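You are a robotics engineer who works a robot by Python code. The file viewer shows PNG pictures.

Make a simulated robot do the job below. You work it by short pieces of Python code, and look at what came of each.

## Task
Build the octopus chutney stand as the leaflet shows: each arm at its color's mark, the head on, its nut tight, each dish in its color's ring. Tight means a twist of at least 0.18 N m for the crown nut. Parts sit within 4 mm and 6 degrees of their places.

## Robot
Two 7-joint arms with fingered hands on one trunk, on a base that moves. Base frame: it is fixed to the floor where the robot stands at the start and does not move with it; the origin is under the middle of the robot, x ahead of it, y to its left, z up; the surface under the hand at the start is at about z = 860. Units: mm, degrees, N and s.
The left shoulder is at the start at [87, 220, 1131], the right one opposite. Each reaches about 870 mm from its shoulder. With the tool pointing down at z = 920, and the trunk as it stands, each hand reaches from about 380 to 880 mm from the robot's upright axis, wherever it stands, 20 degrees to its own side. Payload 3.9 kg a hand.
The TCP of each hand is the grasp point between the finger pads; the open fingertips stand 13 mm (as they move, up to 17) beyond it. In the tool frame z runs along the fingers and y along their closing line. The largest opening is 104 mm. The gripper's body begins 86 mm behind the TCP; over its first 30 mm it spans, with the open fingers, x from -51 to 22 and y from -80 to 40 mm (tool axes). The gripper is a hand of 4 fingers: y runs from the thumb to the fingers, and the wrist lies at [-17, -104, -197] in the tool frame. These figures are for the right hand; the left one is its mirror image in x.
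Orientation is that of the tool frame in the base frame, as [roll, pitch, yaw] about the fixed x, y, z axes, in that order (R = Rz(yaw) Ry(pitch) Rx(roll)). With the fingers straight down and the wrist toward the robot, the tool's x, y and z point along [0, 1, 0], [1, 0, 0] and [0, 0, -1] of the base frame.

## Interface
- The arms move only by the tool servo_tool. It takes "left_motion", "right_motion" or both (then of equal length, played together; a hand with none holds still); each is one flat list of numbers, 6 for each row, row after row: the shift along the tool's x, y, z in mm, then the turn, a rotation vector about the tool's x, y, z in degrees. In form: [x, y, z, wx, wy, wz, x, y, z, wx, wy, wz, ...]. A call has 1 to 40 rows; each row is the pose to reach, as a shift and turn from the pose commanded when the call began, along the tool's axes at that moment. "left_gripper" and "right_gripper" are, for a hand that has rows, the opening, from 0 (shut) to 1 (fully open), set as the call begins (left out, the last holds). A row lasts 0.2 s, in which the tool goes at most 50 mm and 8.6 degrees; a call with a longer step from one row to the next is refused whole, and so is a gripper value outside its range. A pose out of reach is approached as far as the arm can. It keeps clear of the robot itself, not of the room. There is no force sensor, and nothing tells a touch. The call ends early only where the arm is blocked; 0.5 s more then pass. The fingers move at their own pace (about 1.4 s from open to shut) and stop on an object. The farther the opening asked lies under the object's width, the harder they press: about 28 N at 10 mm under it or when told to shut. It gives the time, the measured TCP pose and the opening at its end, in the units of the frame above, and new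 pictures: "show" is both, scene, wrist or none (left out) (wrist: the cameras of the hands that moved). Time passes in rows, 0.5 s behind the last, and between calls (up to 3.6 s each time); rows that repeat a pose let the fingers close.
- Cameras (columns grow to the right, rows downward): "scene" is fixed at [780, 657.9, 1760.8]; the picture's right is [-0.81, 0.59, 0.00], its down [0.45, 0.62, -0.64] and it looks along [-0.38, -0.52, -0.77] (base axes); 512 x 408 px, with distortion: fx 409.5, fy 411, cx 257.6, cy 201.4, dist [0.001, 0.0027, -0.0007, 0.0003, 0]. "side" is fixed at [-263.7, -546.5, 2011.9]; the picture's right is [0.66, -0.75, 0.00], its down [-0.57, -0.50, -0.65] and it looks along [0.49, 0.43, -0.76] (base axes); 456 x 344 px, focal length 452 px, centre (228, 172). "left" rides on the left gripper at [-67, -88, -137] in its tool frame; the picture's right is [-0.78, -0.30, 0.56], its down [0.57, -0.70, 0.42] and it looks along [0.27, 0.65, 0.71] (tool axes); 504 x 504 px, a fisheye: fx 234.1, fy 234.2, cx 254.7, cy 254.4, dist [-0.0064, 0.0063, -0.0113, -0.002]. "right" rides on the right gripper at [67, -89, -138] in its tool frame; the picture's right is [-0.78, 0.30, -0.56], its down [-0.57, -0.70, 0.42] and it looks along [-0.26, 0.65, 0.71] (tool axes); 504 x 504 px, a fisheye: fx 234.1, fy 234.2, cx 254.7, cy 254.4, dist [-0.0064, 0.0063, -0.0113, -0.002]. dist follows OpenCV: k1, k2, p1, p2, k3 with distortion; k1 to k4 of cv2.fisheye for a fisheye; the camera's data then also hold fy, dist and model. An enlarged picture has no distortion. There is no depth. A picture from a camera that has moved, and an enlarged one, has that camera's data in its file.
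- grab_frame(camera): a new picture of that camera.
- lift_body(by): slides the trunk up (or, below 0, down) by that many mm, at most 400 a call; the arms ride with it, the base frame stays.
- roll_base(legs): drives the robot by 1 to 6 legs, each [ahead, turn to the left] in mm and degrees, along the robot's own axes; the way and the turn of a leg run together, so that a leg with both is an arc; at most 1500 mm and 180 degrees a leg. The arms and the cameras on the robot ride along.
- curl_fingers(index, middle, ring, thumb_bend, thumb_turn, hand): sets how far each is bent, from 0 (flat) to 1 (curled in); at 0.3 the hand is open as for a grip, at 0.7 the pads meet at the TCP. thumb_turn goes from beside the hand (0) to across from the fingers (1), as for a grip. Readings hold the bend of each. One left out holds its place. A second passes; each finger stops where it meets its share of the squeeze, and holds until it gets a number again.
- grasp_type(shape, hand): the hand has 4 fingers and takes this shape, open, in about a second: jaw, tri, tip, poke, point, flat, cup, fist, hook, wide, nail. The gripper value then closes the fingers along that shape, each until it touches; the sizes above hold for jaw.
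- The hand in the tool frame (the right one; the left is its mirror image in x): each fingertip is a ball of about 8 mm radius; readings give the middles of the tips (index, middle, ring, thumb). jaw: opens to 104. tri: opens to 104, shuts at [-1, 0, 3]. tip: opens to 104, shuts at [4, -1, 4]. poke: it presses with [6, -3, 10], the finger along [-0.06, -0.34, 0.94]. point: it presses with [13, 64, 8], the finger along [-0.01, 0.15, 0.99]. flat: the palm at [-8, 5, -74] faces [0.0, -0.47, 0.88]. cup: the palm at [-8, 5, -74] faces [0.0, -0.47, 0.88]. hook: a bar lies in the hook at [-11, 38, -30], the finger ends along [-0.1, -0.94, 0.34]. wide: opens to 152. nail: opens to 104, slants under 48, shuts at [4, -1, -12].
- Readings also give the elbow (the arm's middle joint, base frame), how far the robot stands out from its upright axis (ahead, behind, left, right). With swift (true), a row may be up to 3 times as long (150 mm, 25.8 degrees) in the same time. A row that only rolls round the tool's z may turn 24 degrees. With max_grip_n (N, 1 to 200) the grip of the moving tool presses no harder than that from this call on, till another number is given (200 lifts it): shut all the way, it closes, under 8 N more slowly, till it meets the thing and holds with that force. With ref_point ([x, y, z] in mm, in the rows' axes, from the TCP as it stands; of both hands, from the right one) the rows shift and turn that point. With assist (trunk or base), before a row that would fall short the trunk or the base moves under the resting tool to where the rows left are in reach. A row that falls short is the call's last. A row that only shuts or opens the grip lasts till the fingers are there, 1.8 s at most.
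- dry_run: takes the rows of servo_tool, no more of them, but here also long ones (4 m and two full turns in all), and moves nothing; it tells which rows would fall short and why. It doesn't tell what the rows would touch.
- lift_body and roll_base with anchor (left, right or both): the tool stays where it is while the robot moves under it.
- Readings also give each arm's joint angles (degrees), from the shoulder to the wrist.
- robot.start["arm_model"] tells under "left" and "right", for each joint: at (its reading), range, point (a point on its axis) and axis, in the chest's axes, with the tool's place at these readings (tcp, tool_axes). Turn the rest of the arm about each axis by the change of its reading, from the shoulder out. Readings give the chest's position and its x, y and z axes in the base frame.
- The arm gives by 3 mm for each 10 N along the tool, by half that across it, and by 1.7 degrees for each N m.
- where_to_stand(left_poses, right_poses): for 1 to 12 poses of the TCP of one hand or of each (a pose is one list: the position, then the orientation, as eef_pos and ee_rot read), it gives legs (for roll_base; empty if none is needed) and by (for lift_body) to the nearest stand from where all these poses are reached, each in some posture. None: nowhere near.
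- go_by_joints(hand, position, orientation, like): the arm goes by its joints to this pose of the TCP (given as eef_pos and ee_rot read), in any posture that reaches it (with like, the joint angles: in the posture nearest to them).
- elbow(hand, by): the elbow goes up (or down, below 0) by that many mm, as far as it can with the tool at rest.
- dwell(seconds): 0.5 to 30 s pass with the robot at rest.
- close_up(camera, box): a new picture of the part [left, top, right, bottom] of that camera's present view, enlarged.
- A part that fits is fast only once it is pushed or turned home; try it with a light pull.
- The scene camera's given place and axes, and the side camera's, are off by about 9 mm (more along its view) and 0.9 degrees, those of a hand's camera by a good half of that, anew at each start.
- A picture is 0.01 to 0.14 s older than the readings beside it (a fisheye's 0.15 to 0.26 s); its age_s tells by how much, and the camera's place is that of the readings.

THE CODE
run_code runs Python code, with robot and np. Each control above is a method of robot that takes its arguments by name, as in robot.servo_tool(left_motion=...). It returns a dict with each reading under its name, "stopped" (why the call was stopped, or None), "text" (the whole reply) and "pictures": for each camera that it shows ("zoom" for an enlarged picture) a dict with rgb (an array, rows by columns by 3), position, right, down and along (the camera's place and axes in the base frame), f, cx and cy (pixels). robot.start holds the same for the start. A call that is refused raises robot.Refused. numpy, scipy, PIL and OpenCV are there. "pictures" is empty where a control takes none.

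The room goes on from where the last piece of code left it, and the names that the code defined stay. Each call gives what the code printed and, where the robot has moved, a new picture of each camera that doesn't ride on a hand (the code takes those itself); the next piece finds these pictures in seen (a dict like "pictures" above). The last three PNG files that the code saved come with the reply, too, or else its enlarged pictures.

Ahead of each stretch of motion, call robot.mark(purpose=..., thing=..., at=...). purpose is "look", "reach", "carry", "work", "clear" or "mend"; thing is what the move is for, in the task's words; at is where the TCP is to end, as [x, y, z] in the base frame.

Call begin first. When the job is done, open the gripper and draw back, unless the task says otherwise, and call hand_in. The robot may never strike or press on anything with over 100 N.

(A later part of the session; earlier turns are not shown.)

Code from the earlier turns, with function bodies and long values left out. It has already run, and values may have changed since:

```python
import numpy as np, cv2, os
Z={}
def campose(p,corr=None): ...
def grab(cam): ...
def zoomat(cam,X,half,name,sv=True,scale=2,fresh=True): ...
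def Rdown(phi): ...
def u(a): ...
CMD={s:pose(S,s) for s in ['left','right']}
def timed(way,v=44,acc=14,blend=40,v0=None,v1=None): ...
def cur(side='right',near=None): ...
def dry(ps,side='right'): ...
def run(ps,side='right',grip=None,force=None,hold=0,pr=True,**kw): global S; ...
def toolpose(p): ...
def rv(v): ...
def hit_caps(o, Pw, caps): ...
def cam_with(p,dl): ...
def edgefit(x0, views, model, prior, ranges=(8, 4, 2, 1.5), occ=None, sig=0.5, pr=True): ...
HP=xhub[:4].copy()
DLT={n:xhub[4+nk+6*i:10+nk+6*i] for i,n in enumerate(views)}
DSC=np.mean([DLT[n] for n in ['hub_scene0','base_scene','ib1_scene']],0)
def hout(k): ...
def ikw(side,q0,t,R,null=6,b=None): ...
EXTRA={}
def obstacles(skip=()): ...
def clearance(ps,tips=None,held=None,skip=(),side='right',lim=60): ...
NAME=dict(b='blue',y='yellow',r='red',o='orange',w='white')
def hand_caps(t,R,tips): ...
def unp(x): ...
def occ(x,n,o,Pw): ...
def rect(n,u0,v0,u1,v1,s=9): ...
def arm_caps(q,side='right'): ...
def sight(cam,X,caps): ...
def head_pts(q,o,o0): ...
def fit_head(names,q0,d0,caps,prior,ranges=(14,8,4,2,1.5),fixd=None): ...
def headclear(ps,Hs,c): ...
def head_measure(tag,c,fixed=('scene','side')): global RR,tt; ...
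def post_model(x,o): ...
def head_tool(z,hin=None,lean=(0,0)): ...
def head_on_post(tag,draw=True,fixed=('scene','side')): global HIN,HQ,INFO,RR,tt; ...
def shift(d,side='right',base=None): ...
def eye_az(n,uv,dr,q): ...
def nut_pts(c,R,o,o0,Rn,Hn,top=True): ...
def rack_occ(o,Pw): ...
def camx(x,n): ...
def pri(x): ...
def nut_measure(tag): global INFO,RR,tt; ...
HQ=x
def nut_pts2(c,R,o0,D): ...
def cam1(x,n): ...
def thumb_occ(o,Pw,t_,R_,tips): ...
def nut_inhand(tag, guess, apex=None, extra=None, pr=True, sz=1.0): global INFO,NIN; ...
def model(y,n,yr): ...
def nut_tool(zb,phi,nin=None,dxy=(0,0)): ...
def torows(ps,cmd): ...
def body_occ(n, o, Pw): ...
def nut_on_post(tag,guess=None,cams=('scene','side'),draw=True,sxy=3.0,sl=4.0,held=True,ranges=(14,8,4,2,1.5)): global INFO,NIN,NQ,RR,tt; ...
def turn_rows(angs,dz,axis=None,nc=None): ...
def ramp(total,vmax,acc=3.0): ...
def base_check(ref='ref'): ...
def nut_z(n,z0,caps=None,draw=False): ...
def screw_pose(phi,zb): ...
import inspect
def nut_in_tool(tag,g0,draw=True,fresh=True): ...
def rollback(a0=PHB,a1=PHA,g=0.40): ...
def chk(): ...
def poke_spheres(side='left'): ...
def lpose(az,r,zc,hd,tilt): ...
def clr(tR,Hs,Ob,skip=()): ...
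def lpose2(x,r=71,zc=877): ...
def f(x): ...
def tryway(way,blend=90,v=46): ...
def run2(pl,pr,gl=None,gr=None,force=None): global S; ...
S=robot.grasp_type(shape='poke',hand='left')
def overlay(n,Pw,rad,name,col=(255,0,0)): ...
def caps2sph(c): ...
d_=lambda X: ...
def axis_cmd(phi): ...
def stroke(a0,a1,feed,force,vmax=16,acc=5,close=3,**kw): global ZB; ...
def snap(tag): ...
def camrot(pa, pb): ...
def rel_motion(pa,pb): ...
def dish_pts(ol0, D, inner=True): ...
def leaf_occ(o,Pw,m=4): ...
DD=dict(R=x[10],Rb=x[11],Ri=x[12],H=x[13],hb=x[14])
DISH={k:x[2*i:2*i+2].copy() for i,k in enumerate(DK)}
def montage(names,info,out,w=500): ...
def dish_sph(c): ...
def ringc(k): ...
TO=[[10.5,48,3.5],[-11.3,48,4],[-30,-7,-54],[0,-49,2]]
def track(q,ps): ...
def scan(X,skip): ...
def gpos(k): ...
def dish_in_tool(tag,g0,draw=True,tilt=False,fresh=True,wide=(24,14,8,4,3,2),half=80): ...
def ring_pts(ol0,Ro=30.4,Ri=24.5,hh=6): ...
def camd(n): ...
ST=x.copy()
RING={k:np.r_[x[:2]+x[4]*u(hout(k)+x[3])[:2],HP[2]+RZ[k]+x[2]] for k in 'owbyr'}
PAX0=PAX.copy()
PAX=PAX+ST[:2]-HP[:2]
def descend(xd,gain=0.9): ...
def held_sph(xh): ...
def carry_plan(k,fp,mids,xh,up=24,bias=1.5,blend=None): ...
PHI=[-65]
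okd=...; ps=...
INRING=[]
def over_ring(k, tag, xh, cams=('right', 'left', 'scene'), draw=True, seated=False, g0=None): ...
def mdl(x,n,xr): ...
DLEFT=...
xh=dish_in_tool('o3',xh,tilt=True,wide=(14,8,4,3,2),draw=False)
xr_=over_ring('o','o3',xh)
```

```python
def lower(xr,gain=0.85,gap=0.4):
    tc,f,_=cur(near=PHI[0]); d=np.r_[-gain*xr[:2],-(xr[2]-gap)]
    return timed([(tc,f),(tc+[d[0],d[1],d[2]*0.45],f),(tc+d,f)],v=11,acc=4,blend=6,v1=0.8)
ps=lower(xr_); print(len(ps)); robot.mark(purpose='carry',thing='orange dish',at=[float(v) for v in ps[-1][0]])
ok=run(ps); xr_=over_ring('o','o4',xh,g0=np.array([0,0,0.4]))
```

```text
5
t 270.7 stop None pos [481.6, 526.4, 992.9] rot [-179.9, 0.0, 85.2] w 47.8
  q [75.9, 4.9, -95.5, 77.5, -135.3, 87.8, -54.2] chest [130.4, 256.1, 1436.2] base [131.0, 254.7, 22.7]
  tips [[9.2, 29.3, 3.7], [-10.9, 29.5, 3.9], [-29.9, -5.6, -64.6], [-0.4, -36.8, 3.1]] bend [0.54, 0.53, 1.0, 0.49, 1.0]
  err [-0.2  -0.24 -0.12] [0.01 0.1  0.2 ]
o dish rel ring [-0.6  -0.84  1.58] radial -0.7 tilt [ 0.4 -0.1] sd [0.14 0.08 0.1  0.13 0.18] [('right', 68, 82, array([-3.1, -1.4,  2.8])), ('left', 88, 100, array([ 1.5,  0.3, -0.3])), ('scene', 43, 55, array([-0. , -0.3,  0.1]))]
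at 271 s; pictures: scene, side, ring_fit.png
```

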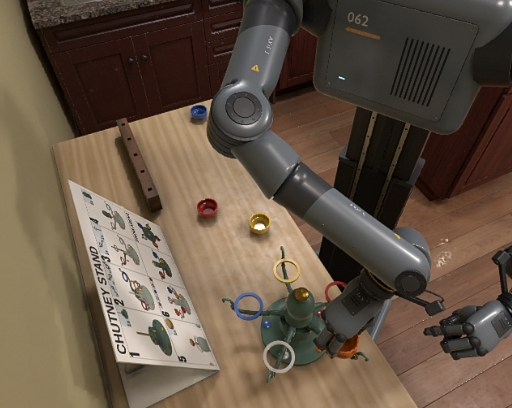

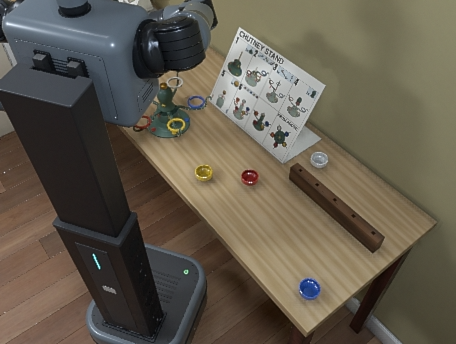

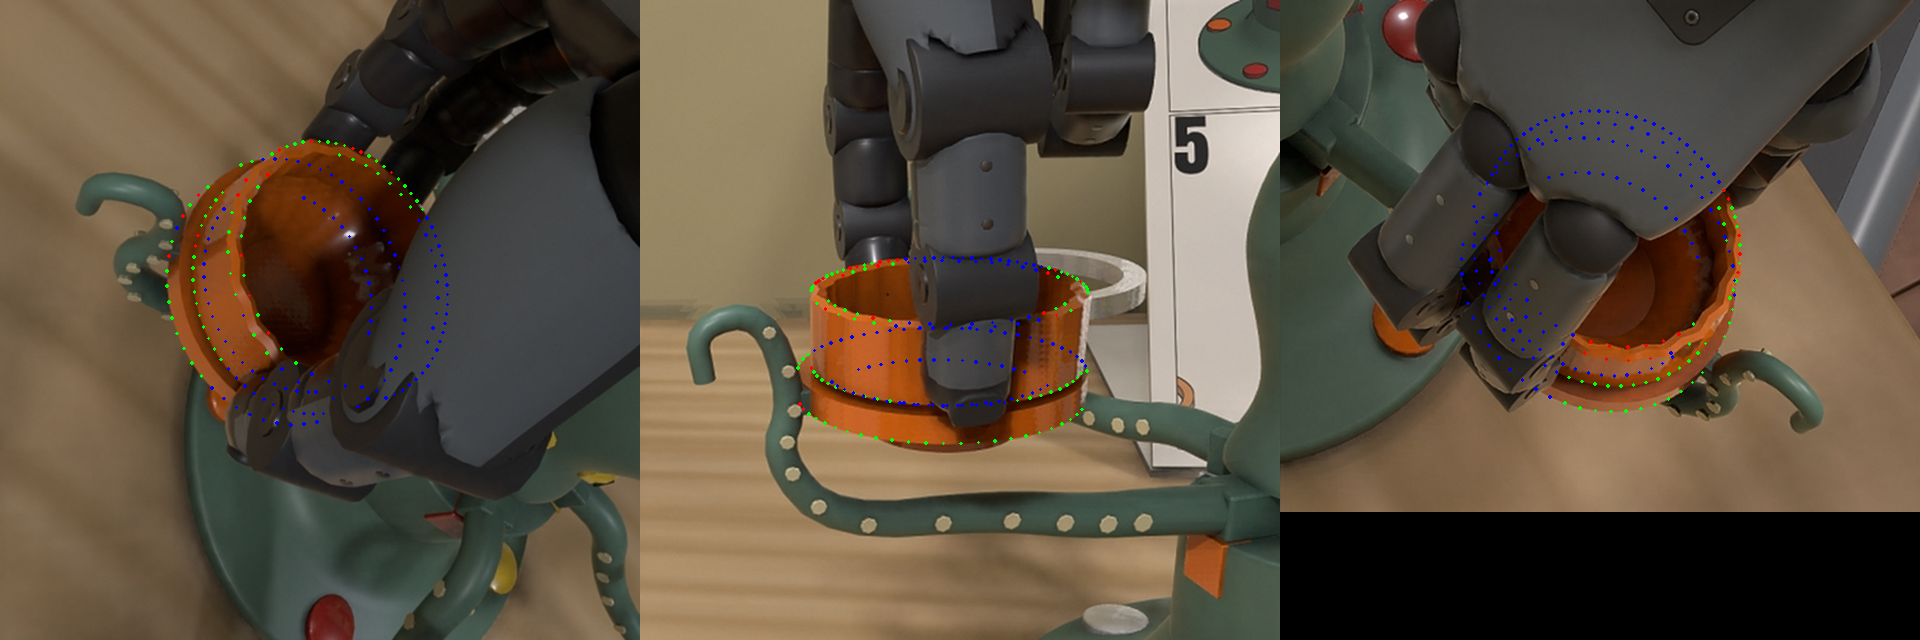

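```python
def settle(xr,gap=0.2):
    tc,Rc=CMD['right']; d=np.r_[-0.6*xr[:2],-0.85*(xr[2]-gap)]; return run([(tc+d*0.7,Rc),(tc+d,Rc)])
ok=settle(xr_); xr_=over_ring('o','o5',xh,g0=np.array([0,0,0.4]),draw=False)
def remeasure(k,draw=False):
    views=[]
    for cam in ('side','scene'):
        X=np.r_[DISH[k],880]; p=grab(cam)
        if sight(cam,X,arm_caps(np.array(S['right_joint angles'])))>25 and not leaf_occ(campose(p)[0],X[None])[0]:
            zoomat(cam,X,16,'d_'+cam,sv=False,fresh=False); views.append('d_'+cam)
    if not views: print('not seen'); return
    def mdl(x,n,xr):
        oR=campose(Z[n]); P_,T_=dish_pts(oR[0]-np.r_[xr,872],DD); return oR,P_+np.r_[x,860+DD['hb']],T_
    x,sd,info=edgefit(DISH[k],views,mdl,lambda x:(x-DISH[k])/10,(8,4,3,2),lambda x,n,o,Pw:leaf_occ(o,Pw),sig=1.0,pr=False)
    print(k,'now',x,'moved',x-DISH[k],[(n,int((np.abs(info[n][3][info[n][2]])<1).sum())) for n in views])
    if draw: montage(views,info,'d_fit')
remeasure('w')
def arm_clear(ps):
    q=np.array(S['right_joint angles']); O=np.r_[obstacles(())['leaflet'],np.array(EXTRA['wall'])]; m=1e9
    for p_ in ps:
        q,e,_=ikw('right',q,*p_)
        for a,b,r in arm_caps(q)[1:4]:
            Pw=a+np.linspace(0,1,8)[:,None]*(b-a); m=min(m,np.linalg.norm(Pw[:,None]-O[None,:,:3],axis=2).min()-r)
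    print('arm clearance',round(m),'q',q.round(0))
def reach_plan(kfrom,k,fg,mids,blend):
    tc,fc,_=cur(near=PHI[0]); X=gpos(k)
    way=[(tc,fc)]+[(np.array(m[:3],float),m[3]) for m in mids(tc,X)]+[(X+[0,0,40],fg)]
    ps=timed(way,v=46,acc=13,blend=blend); clearance(ps+[(X,Rdown(fg))],tips=TO,lim=45); arm_clear(ps+[(X,Rdown(fg))]); r=dry(ps+[(X,Rdown(fg))]); return ps,'every row' in r['text']
INRING=['o']; EXTRA['dish o']=dish_sph(RING['o'])
ps,okd=reach_plan('o','w',-10,lambda tc,X:[(*tc[:2],1085,-5),(505,380,1095,-8),(570,0,1070,-20),(*(X[:2]+[-8,-8]),1010,-10)],[0,50,60,120,60,0])
```

```text
t 271.2 stop None pos [481.5, 526.4, 992.9] rot [-179.9, 0.0, 85.2] w 47.8
  q [75.9, 4.9, -95.5, 77.6, -135.3, 87.8, -54.2] chest [130.4, 256.2, 1436.2] base [131.0, 254.7, 22.7]
  tips [[9.2, 29.3, 3.7], [-10.9, 29.5, 3.9], [-29.9, -5.6, -64.6], [-0.4, -36.8, 3.1]] bend [0.54, 0.53, 1.0, 0.49, 1.0]
  err [-0.66 -0.74  1.05] [0.01 0.1  0.2 ]
o dish rel ring [-0.95 -0.98  0.85] radial -0.8 tilt [0.4 0.2] sd [0.14 0.08 0.11 0.13 0.18] [('right', 72, 84, array([-3.4, -2.1,  2.7])), ('left', 84, 98, array([ 2.2, -0. , -0.6])), ('scene', 44, 55, array([-0. , -0.3,  0. ]))]
w now [ 698.2  -107.61] moved [-0.05 -0.  ] [('d_side', 104)]
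{'stand o': (14.8, 0, array([  0., -49.,   2.])), 'stand w': (43.2, 0, array([-11.,  48.,   4.])), 'leaflet': (28.0, 16, array([ 11.,  57., -12.])), 'head': (42.0, 0, array([-33.,  17., -33.])), 'rack': (20.7, 22, array([  0., -61., -12.])), 'dish w': (10.7, 22, array([  0., -49.,   2.])), 'dish o': (8.3, 0, array([  0., -49.,   2.])), 'nut': (43.5, 4, array([-11.,  48.,   4.]))}
arm clearance 45 q [ -13.   73.  -26.   79. -145.   22. -119.]
23 every row is in reach
right fingertips at the last pose, as now bent (base frame): [[728.0, -104.0, 884.0], [725.0, -123.0, 884.0], [688.0, -136.0, 952.0], [662.0, -101.0, 885.0]]
at 271 s; pictures: scene, side, 1102_zoom.png, 1104_zoom.png, 1106_zoom.png
```

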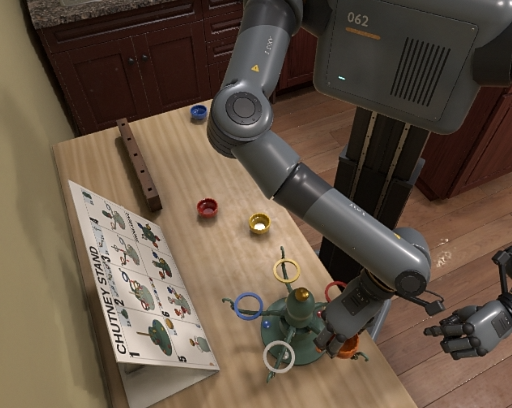

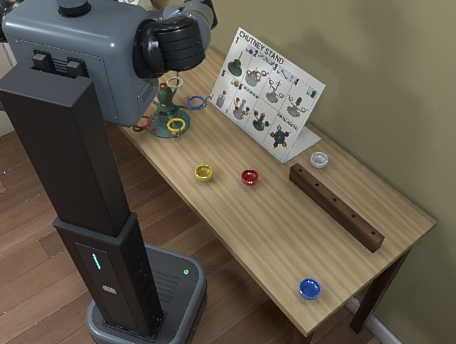

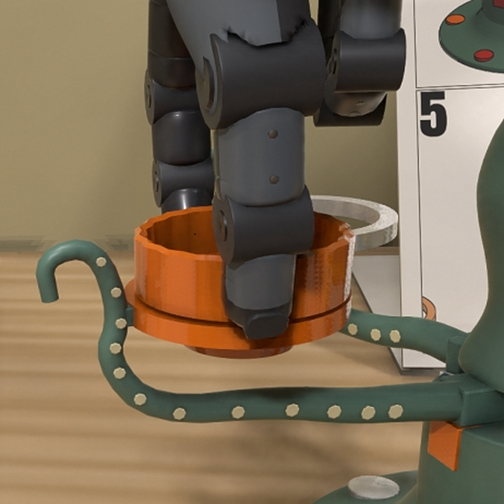

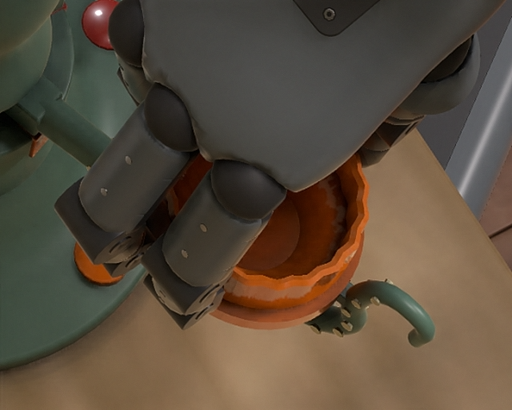

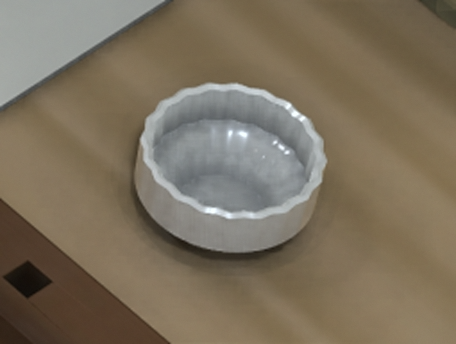

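```python
ps,okd=reach_plan('o','w',-10,lambda tc,X:[(*tc[:2],1085,-5),(500,380,1095,-8),(555,-40,1065,-20),(*(X[:2]+[-10,-12]),1005,-10)],[0,50,60,120,60,0])
def leave_and_reach(k_old,k,ps,fg):
    robot.mark(purpose='clear',thing=NAME[k_old]+' dish',at=[float(v) for v in CMD['right'][0]])
    ok=run([CMD['right']],grip=0.78,force=200,pr=False)
    if not ok: return False
    robot.mark(purpose='reach',thing=NAME[k]+' dish',at=[float(v) for v in gpos(k)])
    ok=run(ps,hold=1); PHI[0]=fg; return ok
print(NAME)
if okd:
    ok=leave_and_reach('o','w',ps,-10)
    xd=dish_in_tool('w1',[-1.5,1.5,53.1])
    xs=over_ring('o','o6',xh,cams=('left','scene'),seated=True)
```

```text
{'stand o': (15.1, 0, array([  0., -49.,   2.])), 'stand w': (43.4, 0, array([-11.,  48.,   4.])), 'head': (42.1, 0, array([-33.,  17., -33.])), 'rack': (20.7, 22, array([  0., -61., -12.])), 'dish w': (10.7, 22, array([  0., -49.,   2.])), 'dish o': (8.4, 0, array([  0., -49.,   2.])), 'nut': (41.8, 4, array([-11.,  48.,   4.]))}
arm clearance 45 q [ -13.   73.  -26.   79. -145.   22. -119.]
23 right hand would fall short: row 13, 14, 15 (row 13: joint 3, 4 at its end (1 is at the shoulder); short by 35.0 mm and 1.0 degrees; another posture of the arm reaches the last pose; with assist the robot looks for a place from which the rows are in reach)
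right fingertips at the last pose, as now bent (base frame): [[728.0, -104.0, 884.0], [725.0, -123.0, 884.0], [688.0, -136.0, 952.0], [662.0, -101.0, 885.0]]
{'b': 'blue', 'y': 'yellow', 'r': 'red', 'o': 'orange', 'w': 'white'}
at 271 s; pictures: scene, side
```

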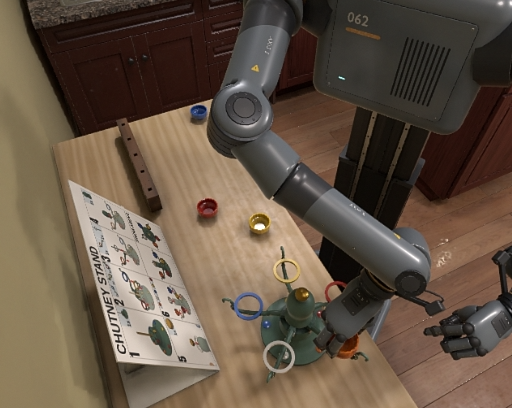

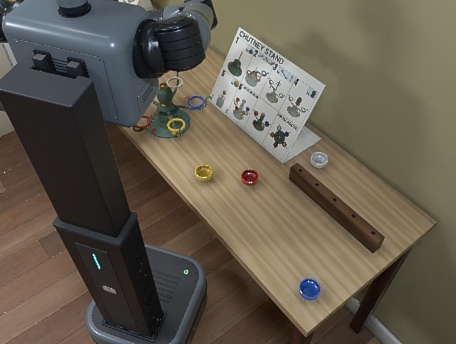

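```python
def margins(ps):
    q=np.array(S['right_joint angles']); o=[]
    for p_ in ps: q,e,m=ikw('right',q,*p_); o.append(round(m) if e<2 else -1)
    return o
for mid in [(570,-10,1010,-30),(570,-10,1000,-45),(560,-20,990,-30),(575,-10,1030,-40)]:
    print(mid); ps,okd=reach_plan('o','w',-10,lambda tc,X:[(*tc[:2],1085,-5),(505,370,1095,-12),mid,(*(X[:2]+[-10,-12]),985,-12)],[0,50,60,120,50,0]); print(margins(ps))
```

```text
(570, -10, 1010, -30)
{'stand o': (15.2, 0, array([  0., -49.,   2.])), 'stand w': (43.5, 0, array([-11.,  48.,   4.])), 'leaflet': (27.6, 15, array([ 11.,  57., -12.])), 'head': (42.2, 0, array([-33.,  17., -33.])), 'rack': (20.7, 21, array([  0., -61., -12.])), 'dish w': (10.7, 21, array([  0., -49.,   2.])), 'dish o': (8.4, 0, array([  0., -49.,   2.])), 'nut': (42.5, 4, array([-11.,  48.,   4.]))}
arm clearance 45 q [ -13.   73.  -26.   79. -145.   22. -119.]
22 every row is in reach
right fingertips at the last pose, as now bent (base frame): [[728.0, -104.0, 884.0], [725.0, -123.0, 884.0], [688.0, -136.0, 952.0], [662.0, -101.0, 885.0]]
[23, 25, 28, 34, 36, 33, 26, 20, 15, 11, 8, 6, 6, 7, 6, 7, 8, 14, 21, 21, 21]
(570, -10, 1000, -45)
{'stand o': (14.7, 0, array([  0., -49.,   2.])), 'stand w': (43.1, 0, array([-11.,  48.,   4.])), 'leaflet': (34.5, 16, array([10., 48.,  4.])), 'head': (41.9, 0, array([-33.,  17., -33.])), 'rack': (20.7, 22, array([  0., -61., -12.])), 'dish w': (10.7, 22, array([  0., -49.,   2.])), 'dish o': (8.2, 0, array([  0., -49.,   2.])), 'nut': (42.2, 4, array([-11.,  48.,   4.]))}
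arm clearance 45 q [ -13.   73.  -26.   79. -145.   22. -119.]
23 every row is in reach
right fingertips at the last pose, as now bent (base frame): [[728.0, -104.0, 884.0], [725.0, -123.0, 884.0], [688.0, -136.0, 952.0], [662.0, -101.0, 885.0]]
[23, 24, 27, 33, 36, 35, 28, 23, 19, 15, 12, 10, 10, 10, 12, 11, 10, 10, 14, 20, 21, 21]
(560, -20, 990, -30)
{'stand o': (14.7, 0, array([  0., -49.,   2.])), 'stand w': (43.1, 0, array([-11.,  48.,   4.])), 'leaflet': (32.1, 16, array([ 11.,  57., -12.])), 'head': (41.9, 0, array([-33.,  17., -33.])), 'rack': (20.7, 22, array([  0., -61., -12.])), 'dish w': (10.7, 22, array([  0., -49.,   2.])), 'dish o': (8.2, 0, array([  0., -49.,   2.])), 'nut': (42.2, 4, array([-11.,  48.,   4.]))}
arm clearance 45 q [ -13.   73.  -26.   79. -145.   22. -119.]
23 every row is in reach
right fingertips at the last pose, as now bent (base frame): [[728.0, -104.0, 884.0], [725.0, -123.0, 884.0], [688.0, -136.0, 952.0], [662.0, -101.0, 885.0]]
[23, 24, 27, 33, 36, 35, 28, 22, 17, 13, 10, 7, 6, 4, 3, 3, 4, 7, 14, 21, 21, 21]
(575, -10, 1030, -40)
{'stand o': (15.2, 0, array([  0., -49.,   2.])), 'stand w': (43.5, 0, array([-11.,  48.,   4.])), 'leaflet': (34.9, 15, array([ 11.,  57., -12.])), 'head': (42.2, 0, array([-33.,  17., -33.])), 'rack': (20.7, 21, array([  0., -61., -12.])), 'dish w': (10.7, 21, array([  0., -49.,   2.])), 'dish o': (8.4, 0, array([  0., -49.,   2.])), 'nut': (42.5, 4, array([-11.,  48.,   4.]))}
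arm clearance 45 q [ -13.   73.  -26.   79. -145.   22. -119.]
22 every row is in reach
right fingertips at the last pose, as now bent (base frame): [[728.0, -104.0, 884.0], [725.0, -123.0, 884.0], [688.0, -136.0, 952.0], [662.0, -101.0, 885.0]]
[23, 25, 28, 34, 36, 33, 26, 20, 16, 12, 9, 6, 6, 8, 13, 12, 11, 14, 20, 21, 21]
at 271 s; pictures: scene, side
```

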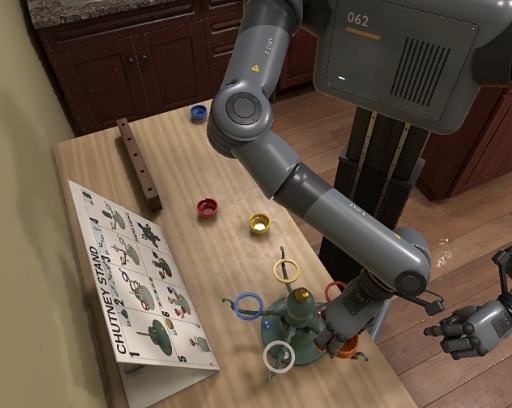

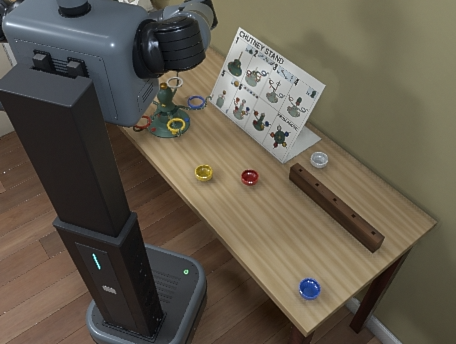

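```python
ps,okd=reach_plan('o','w',-14,lambda tc,X:[(*tc[:2],1085,-5),(505,370,1095,-12),(568,-14,1002,-46),(*(X[:2]+[-10,-12]),985,-17)],[0,50,60,120,50,0]); print(margins(ps))
if okd:
    ok=leave_and_reach('o','w',ps,-14)
    xd=dish_in_tool('w1',[-1.5,1.5,53.1])
    xs=over_ring('o','o6',xh,cams=('left','scene'),seated=True)
```

```text
{'stand o': (15.2, 0, array([  0., -49.,   2.])), 'stand w': (43.5, 0, array([-11.,  48.,   4.])), 'leaflet': (37.7, 15, array([10., 48.,  4.])), 'head': (42.2, 0, array([-33.,  17., -33.])), 'rack': (20.8, 21, array([  0., -61., -12.])), 'dish w': (10.3, 21, array([  0., -49.,   2.])), 'dish o': (8.4, 0, array([  0., -49.,   2.])), 'nut': (42.5, 4, array([-11.,  48.,   4.]))}
arm clearance 44 q [ -13.   72.  -25.   81. -149.   26. -113.]
22 every row is in reach
right fingertips at the last pose, as now bent (base frame): [[729.0, -106.0, 884.0], [724.0, -125.0, 884.0], [686.0, -135.0, 952.0], [662.0, -98.0, 885.0]]
[23, 25, 28, 34, 36, 33, 26, 21, 17, 14, 11, 10, 9, 11, 12, 11, 11, 13, 17, 18, 18]
t 277.5 stop None pos [698.6, -107.9, 928.8] rot [179.9, 0.1, 76.0] w 84.6
  q [40.4, 91.4, -95.2, 92.6, -164.3, 25.3, -64.0] chest [130.1, 255.9, 1438.8] base [131.0, 254.7, 22.7]
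  tips [[12.0, 48.5, 4.5], [-11.5, 48.8, 4.2], [-30.2, -6.9, -54.4], [1.2, -50.0, 3.1]] bend [0.39, 0.38, 0.95, 0.37, 0.99]
  err [ 0.36 -0.29  1.1 ] [-0.12 -0.07  0.  ]
dish in tool [ 0.2   0.42 55.18  0.05 -0.06] sd [0.17 0.23 0.44 0.26 0.27] inl 106 of 113
o dish rel ring [-0.2  -0.3   0.16] radial -0.3 tilt [-0.3 -0.4] sd [0.1  0.08 0.09 0.14 0.12] [('left', 112, 144, array([-2.8, -0.6,  1.8])), ('scene', 112, 145, array([-0.1, -0.3, -0.3]))]
at 277 s; pictures: scene, side, w1_dr_fit.png, ring_fit.png
```

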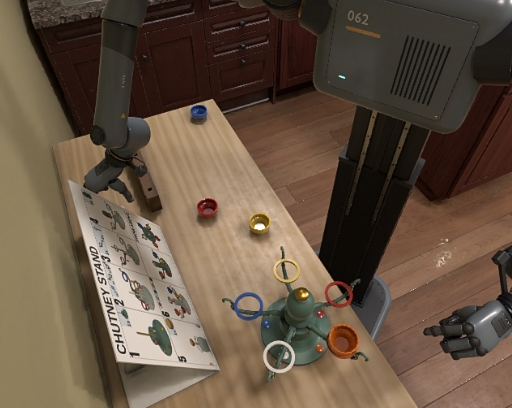

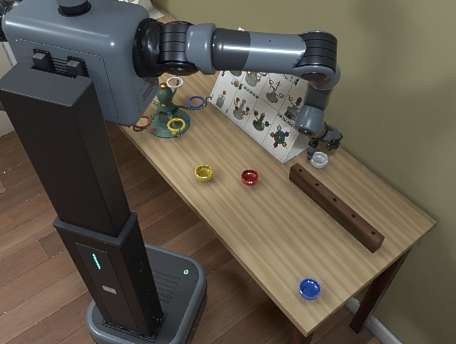

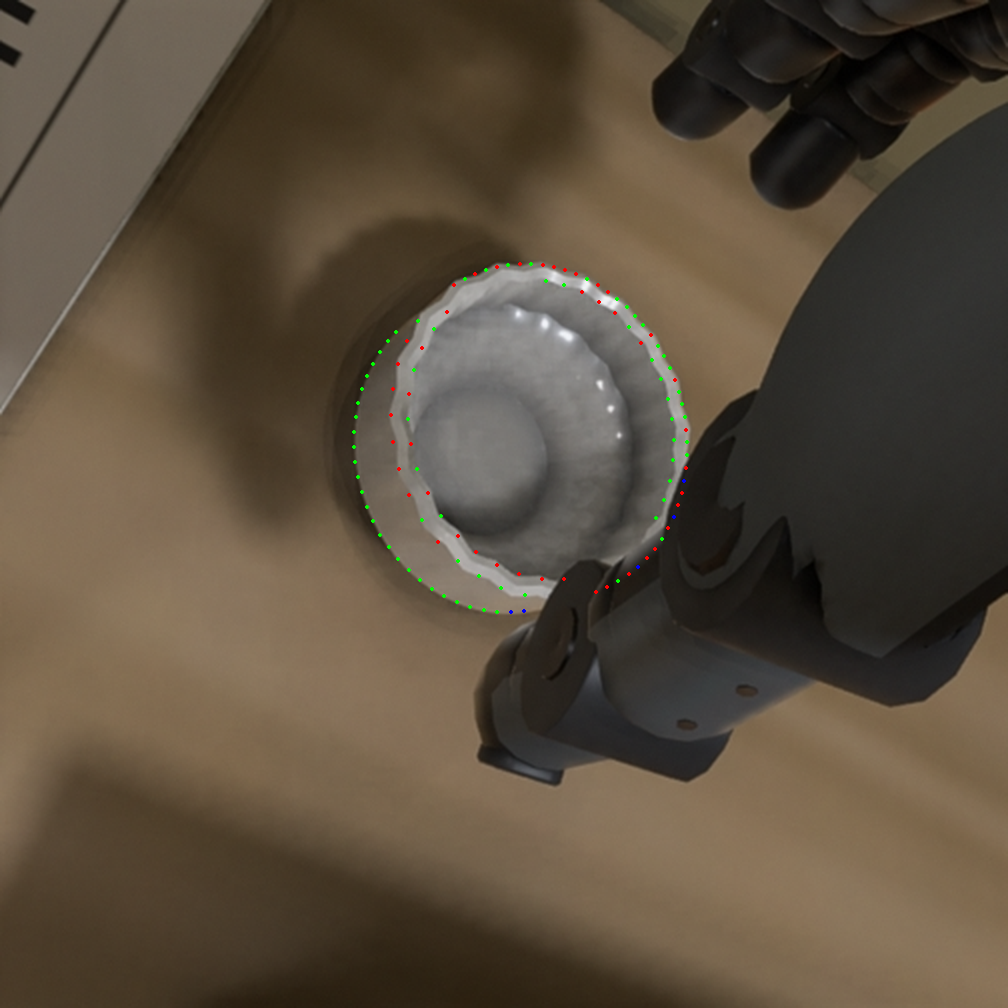

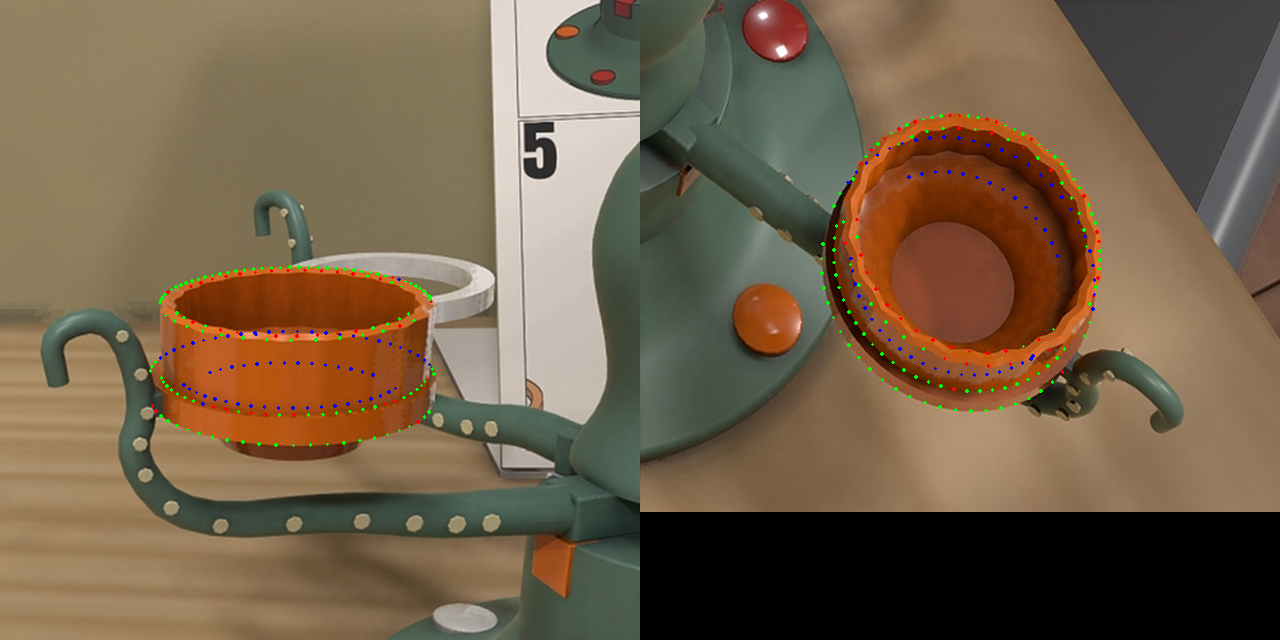

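```python
DIN=np.array([-1.0,1.0,13.3])
def grasp(k,xd):
    ps=descend(xd); r=robot.dry_run(right_motion=torows(ps,CMD['right']))
    if 'every row' not in r['text']: print(r['text']); return None
    robot.mark(purpose='reach',thing=NAME[k]+' dish',at=[float(v) for v in ps[-1][0]])
    if not run(ps,pr=False): return None
    run([CMD['right']]*2,grip=0,force=10)
    return dish_in_tool(k+'2',DIN,tilt=True,wide=(14,8,4,3,2))
xh=grasp('w',xd)
ps,okd=carry_plan('w',-45,lambda tc,T:[(*(tc+[-10,-12,100]),-17),(570,-14,1005,-46),(560,300,1075,-45),(*T[:2],1070,-45)],xh,blend=[0,50,100,100,45,0]); print(margins(ps)); arm_clear(ps)
```

```text
t 281.0 stop None pos [695.8, -105.6, 886.3] rot [179.8, 0.1, 75.9] w 50.9
  q [21.2, 84.3, -73.7, 84.9, -164.4, 24.9, -71.7] chest [131.4, 256.3, 1436.0] base [131.0, 254.7, 22.7]
  tips [[9.1, 26.1, 4.4], [-11.4, 26.5, 3.9], [-30.0, -7.5, -55.6], [0.5, -41.1, 2.7]] bend [0.56, 0.56, 0.96, 0.45, 0.99]
  err [-2.2   0.83  0.48] [-0.15 -0.17 -0.1 ]
dish in tool [-1.85 -6.29 12.24  0.33 -0.53] sd [0.27 0.73 0.99 0.71 0.63] inl 64 of 65
{'stand w': (12.0, 19, array([-14., -13.,  22.])), 'leaflet': (35.9, 3, array([22., -6.,  8.])), 'rack': (26.7, 0, array([  0., -53., -11.])), 'nut': (36.6, 14, array([  0., -53., -11.]))}
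22 every row is in reach
right fingertips at the last pose, as now bent (base frame): [[620.0, 457.0, 979.0], [606.0, 442.0, 979.0], [569.0, 452.0, 1039.0], [567.0, 497.0, 980.0]]
[12, 16, 18, 16, 13, 12, 13, 14, 13, 15, 18, 22, 27, 30, 30, 30, 30, 29, 29, 30, 30]
arm clearance 44 q [  86.    8. -108.   61. -103.   85.  -37.]
at 281 s; pictures: scene, side, w2_dr_fit.png
```

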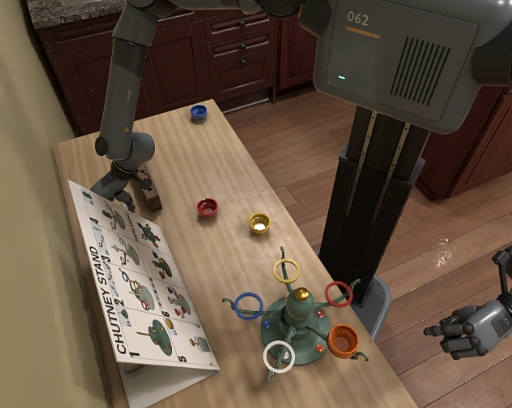

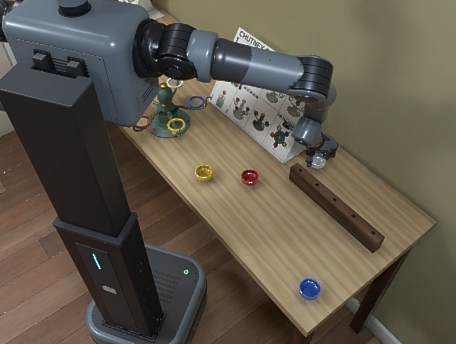

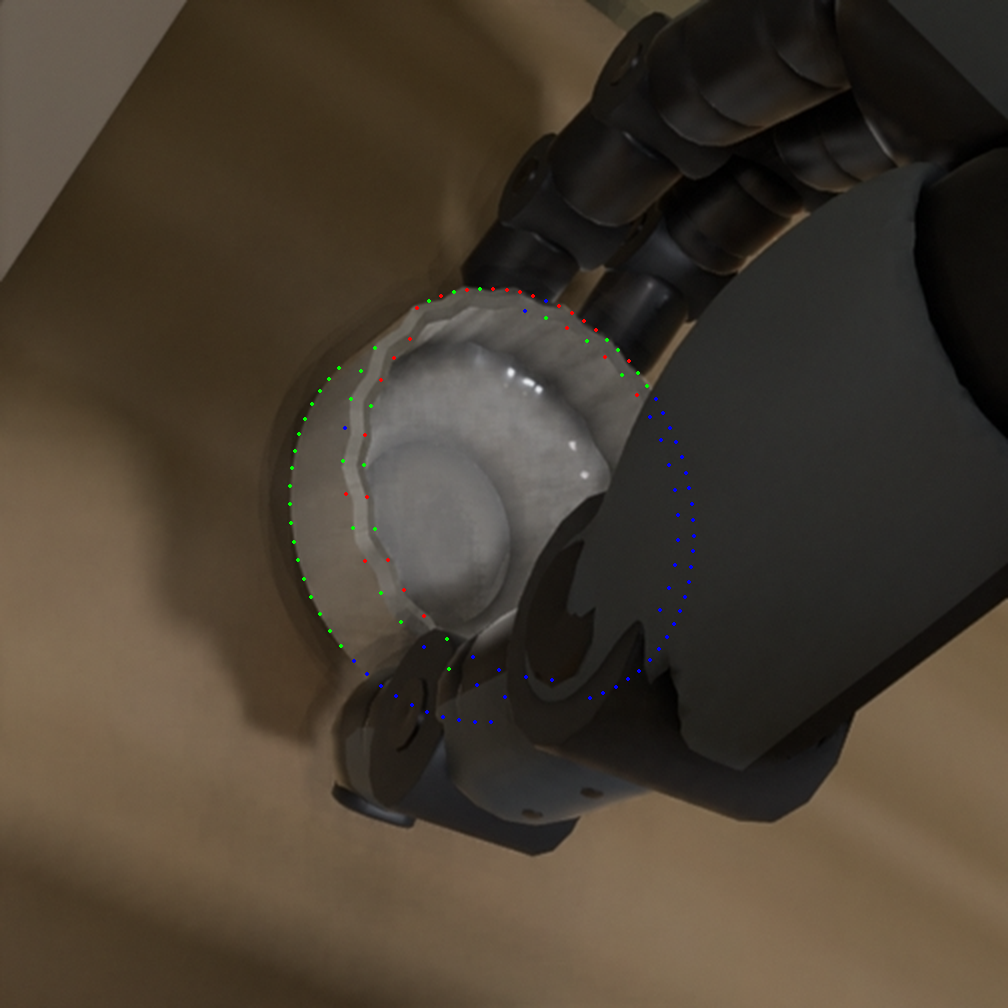

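```python
def carry(k,ps,fp,xh,cams):
    robot.mark(purpose='carry',thing=NAME[k]+' dish',at=[float(v) for v in ps[-1][0]-[0,0,24]])
    ok=run(ps,hold=1); PHI[0]=fp
    xh=dish_in_tool(k+'3',xh,tilt=True,wide=(14,8,4,3,2),draw=False)
    return ok,xh,over_ring(k,k+'3',xh,cams=cams)
if okd: ok,xh,xr_=carry('w',ps,-45,xh,('right','left','scene','side'))
```

```text
t 285.7 stop None pos [591.8, 468.0, 1008.5] rot [-180.0, 0.0, 44.8] w 47.1
  q [75.2, 11.2, -91.5, 62.9, -121.7, 95.2, -40.0] chest [131.2, 257.1, 1435.8] base [131.0, 254.7, 22.6]
  tips [[9.1, 26.1, 4.4], [-11.4, 26.5, 3.9], [-30.6, -5.4, -63.8], [0.5, -41.1, 2.7]] bend [0.56, 0.56, 1.0, 0.48, 0.99]
  err [-3.99 -0.41  2.1 ] [ 0.   0.  -0.2]
dish in tool [-0.72 -6.24 11.44  0.98  1.73] sd [0.26 0.74 1.01 0.74 0.68] inl 62 of 65
w dish rel ring [-0.96 -0.1  25.64] radial -0.9 tilt [ 0.9 -1.1] sd [0.1  0.1  0.13 0.17 0.14] [('right', 51, 77, array([-1. ,  0.9,  2.5])), ('left', 63, 81, array([ 6.8,  0.2, -1.7])), ('scene', 73, 87, array([-0.2, -0.1, -0. ])), ('side', 46, 58, array([ 3.5, -1.7,  1.2]))]
at 286 s; pictures: scene, side, ring_fit.png
```

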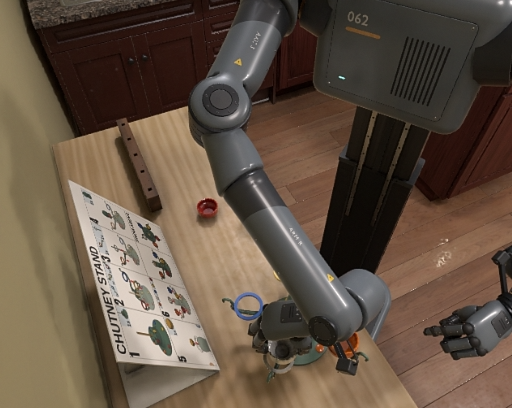

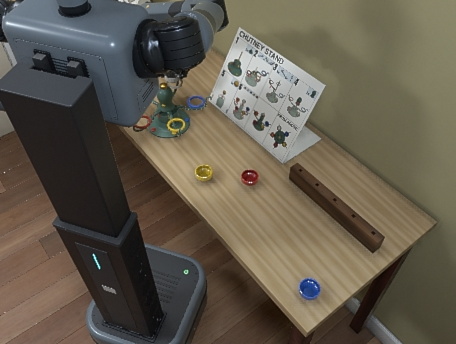

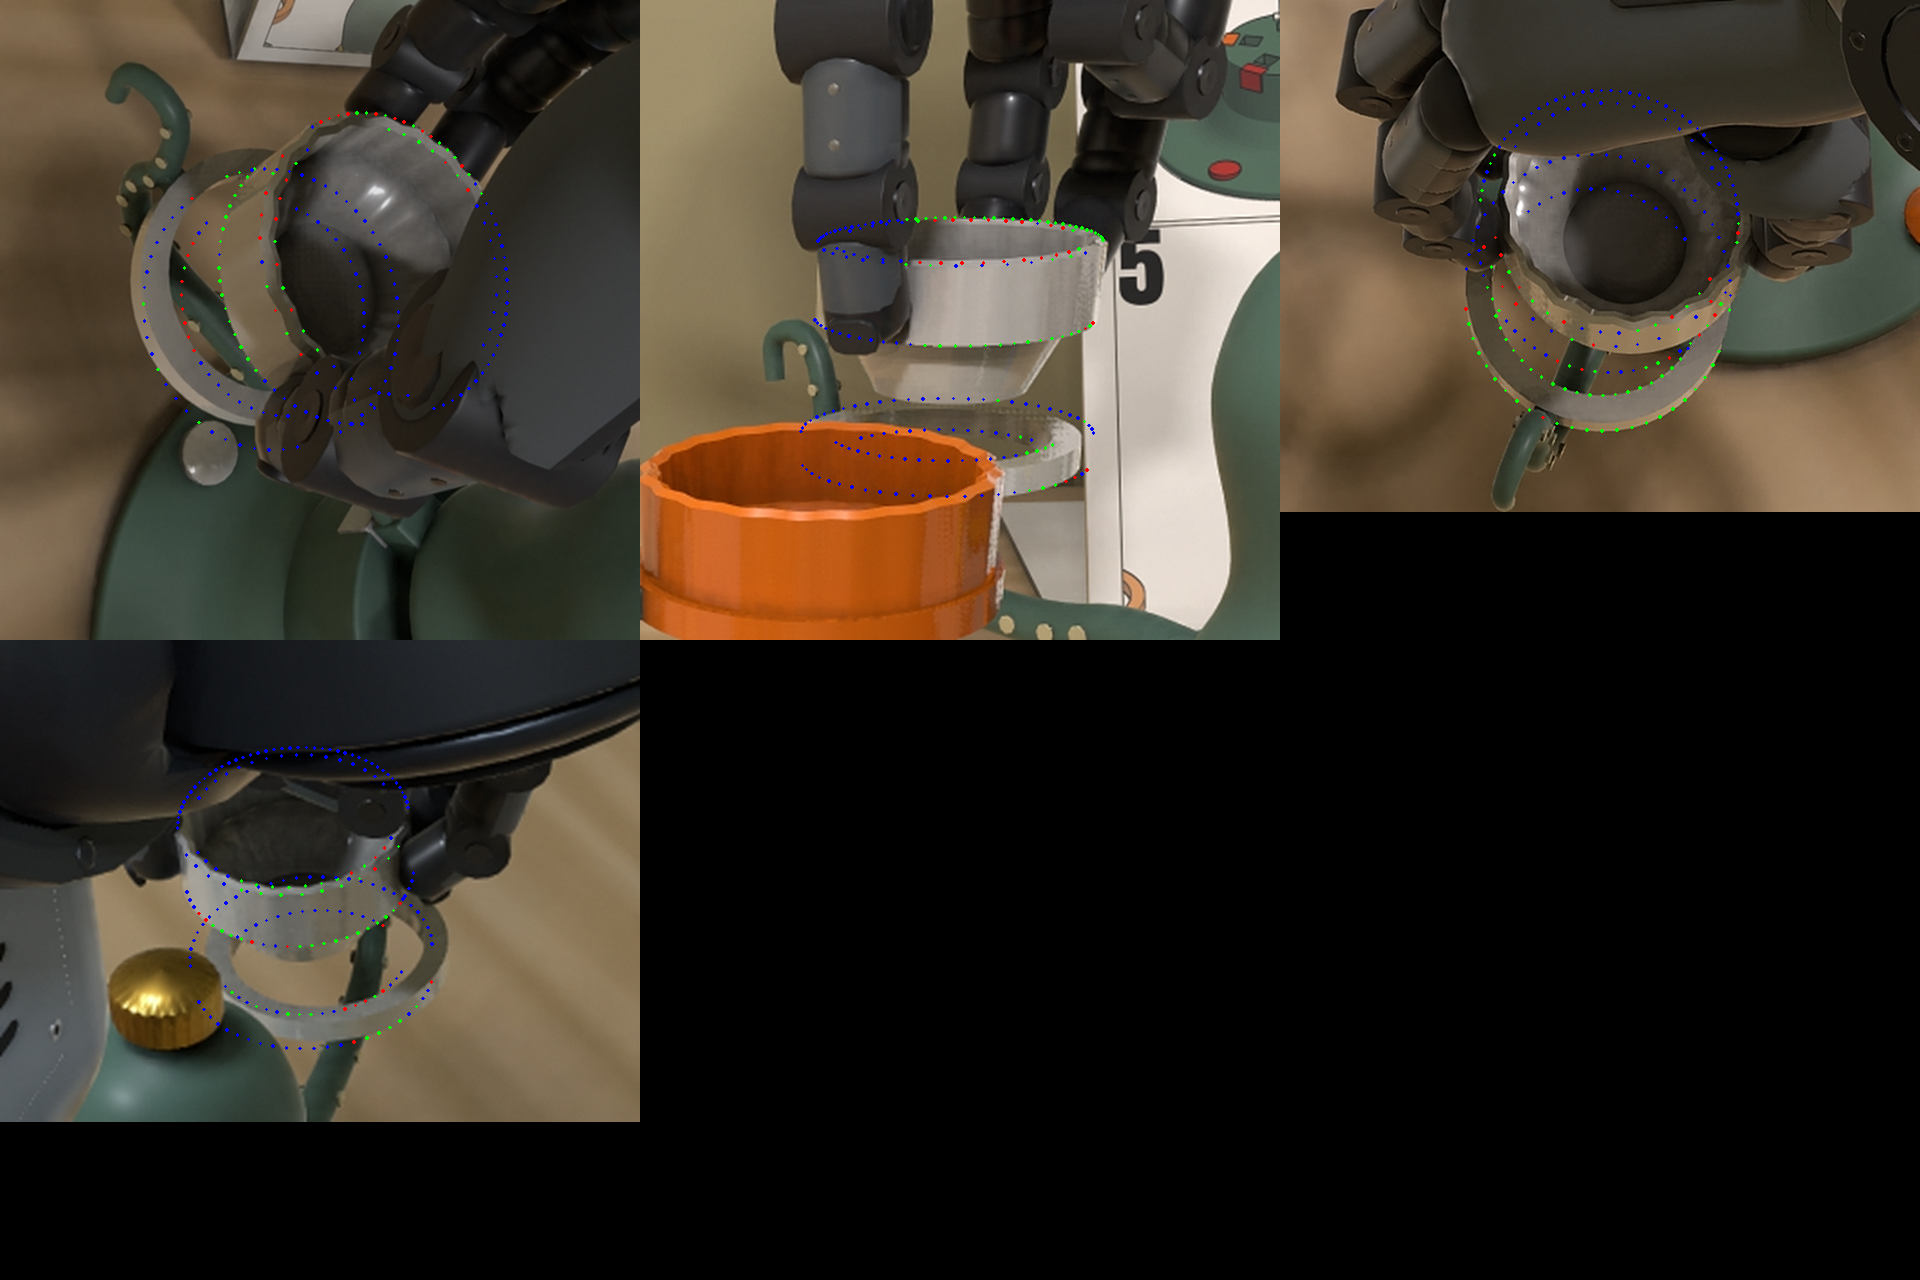

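```python
src=inspect.getsource(over_ring)
src=src.replace("else 0.7]*3","else 0.1]*3").replace("""    x,sd,info=edgefit(g,views,model,lambda x:(x-g)/sg,(22,14,8,4,3,2),occ,sig=1.0,pr=False)
""","""    best=None; ir=[i for i,v in enumerate(views) if v.endswith('right')]
    for d in ([0,0,0],[-3,0,0],[3,0,0],[0,3,0],[0,-3,0],[-3,-3,2],[-5,0,2],[0,0,2.5],[0,0,-2.5]) if not seated else ([0,0,0],[-2,0,0],[2,0,0],[0,2,0],[0,-2,0]):
        g1=g.copy(); g1[:3]+=d
        for i in ir: g1[5+3*i:8+3*i]+=d
        x,sd,info=edgefit(g1,views,model,lambda x:(x-g)/sg,(12,8,4,3,2),occ,sig=1.0,pr=False)
        sc=sum(int((np.abs(info[n][3][info[n][2]])<1.2).sum()) for n in views)
        if best is None or sc>best[0]: best=(sc,x,sd,info)
    sc,x,sd,info=best
""").replace("w=640","w=560")
exec(src); OR_SRC=src
xr_=over_ring('w','w3',xh,cams=('right','scene','side'))
```

```text
w dish rel ring [-6.88 -0.56 26.68] radial -6.3 tilt [1. 0.] sd [0.1  0.11 0.11 0.22 0.29] [('right', 83, 95, array([-6.5, -0.6,  2. ])), ('scene', 93, 104, array([-0.1, -0.1,  0. ])), ('side', 83, 89, array([-0. ,  0.1,  0.1]))]
at 286 s; pictures: ring_fit.png
```

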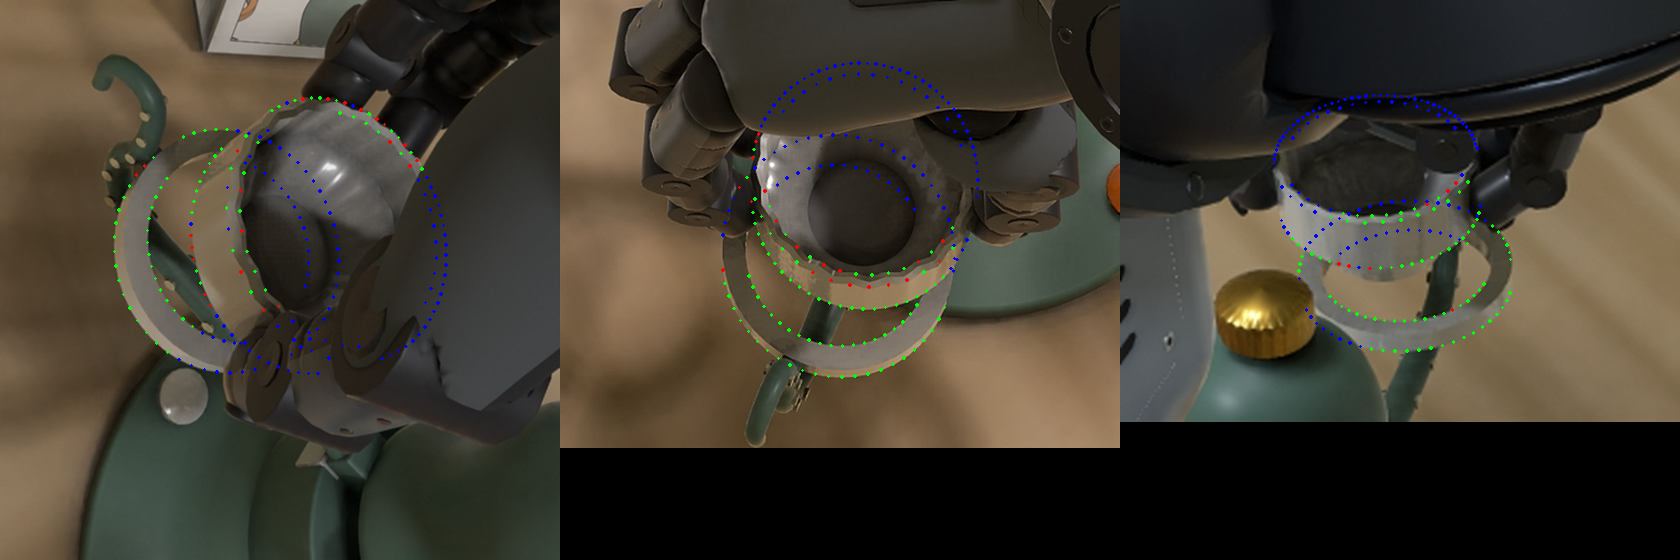

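```python
ps=lower(xr_,gain=0.8,gap=0.6); robot.mark(purpose='carry',thing='white dish',at=[float(v) for v in ps[-1][0]])
ok=run(ps); xr_=over_ring('w','w4',xh,cams=('right','scene','side'),g0=np.array([0,0,1.]))
```

```text
t 286.9 stop None pos [599.6, 468.0, 981.4] rot [-179.9, 0.0, 44.8] w 47.1
  q [73.0, 8.6, -92.7, 56.9, -123.1, 91.9, -41.8] chest [131.1, 256.7, 1435.8] base [131.0, 254.7, 22.7]
  tips [[9.1, 26.1, 4.4], [-11.4, 26.5, 3.9], [-30.6, -5.4, -63.8], [0.5, -41.1, 2.7]] bend [0.56, 0.56, 1.0, 0.48, 0.99]
  err [-1.69 -0.85  1.07] [ 0.07  0.07 -0.2 ]
w dish rel ring [ 1.82 -0.13  0.95] radial 1.5 tilt [ 1.9 -0.4] sd [0.12 0.11 0.13 0.25 0.32] [('right', 45, 67, array([-1.5, -2.1, -0.4])), ('scene', 72, 75, array([-0.1, -0.1,  0.1])), ('side', 65, 69, array([0. , 0.1, 0.2]))]
at 287 s; pictures: scene, side, ring_fit.png
```

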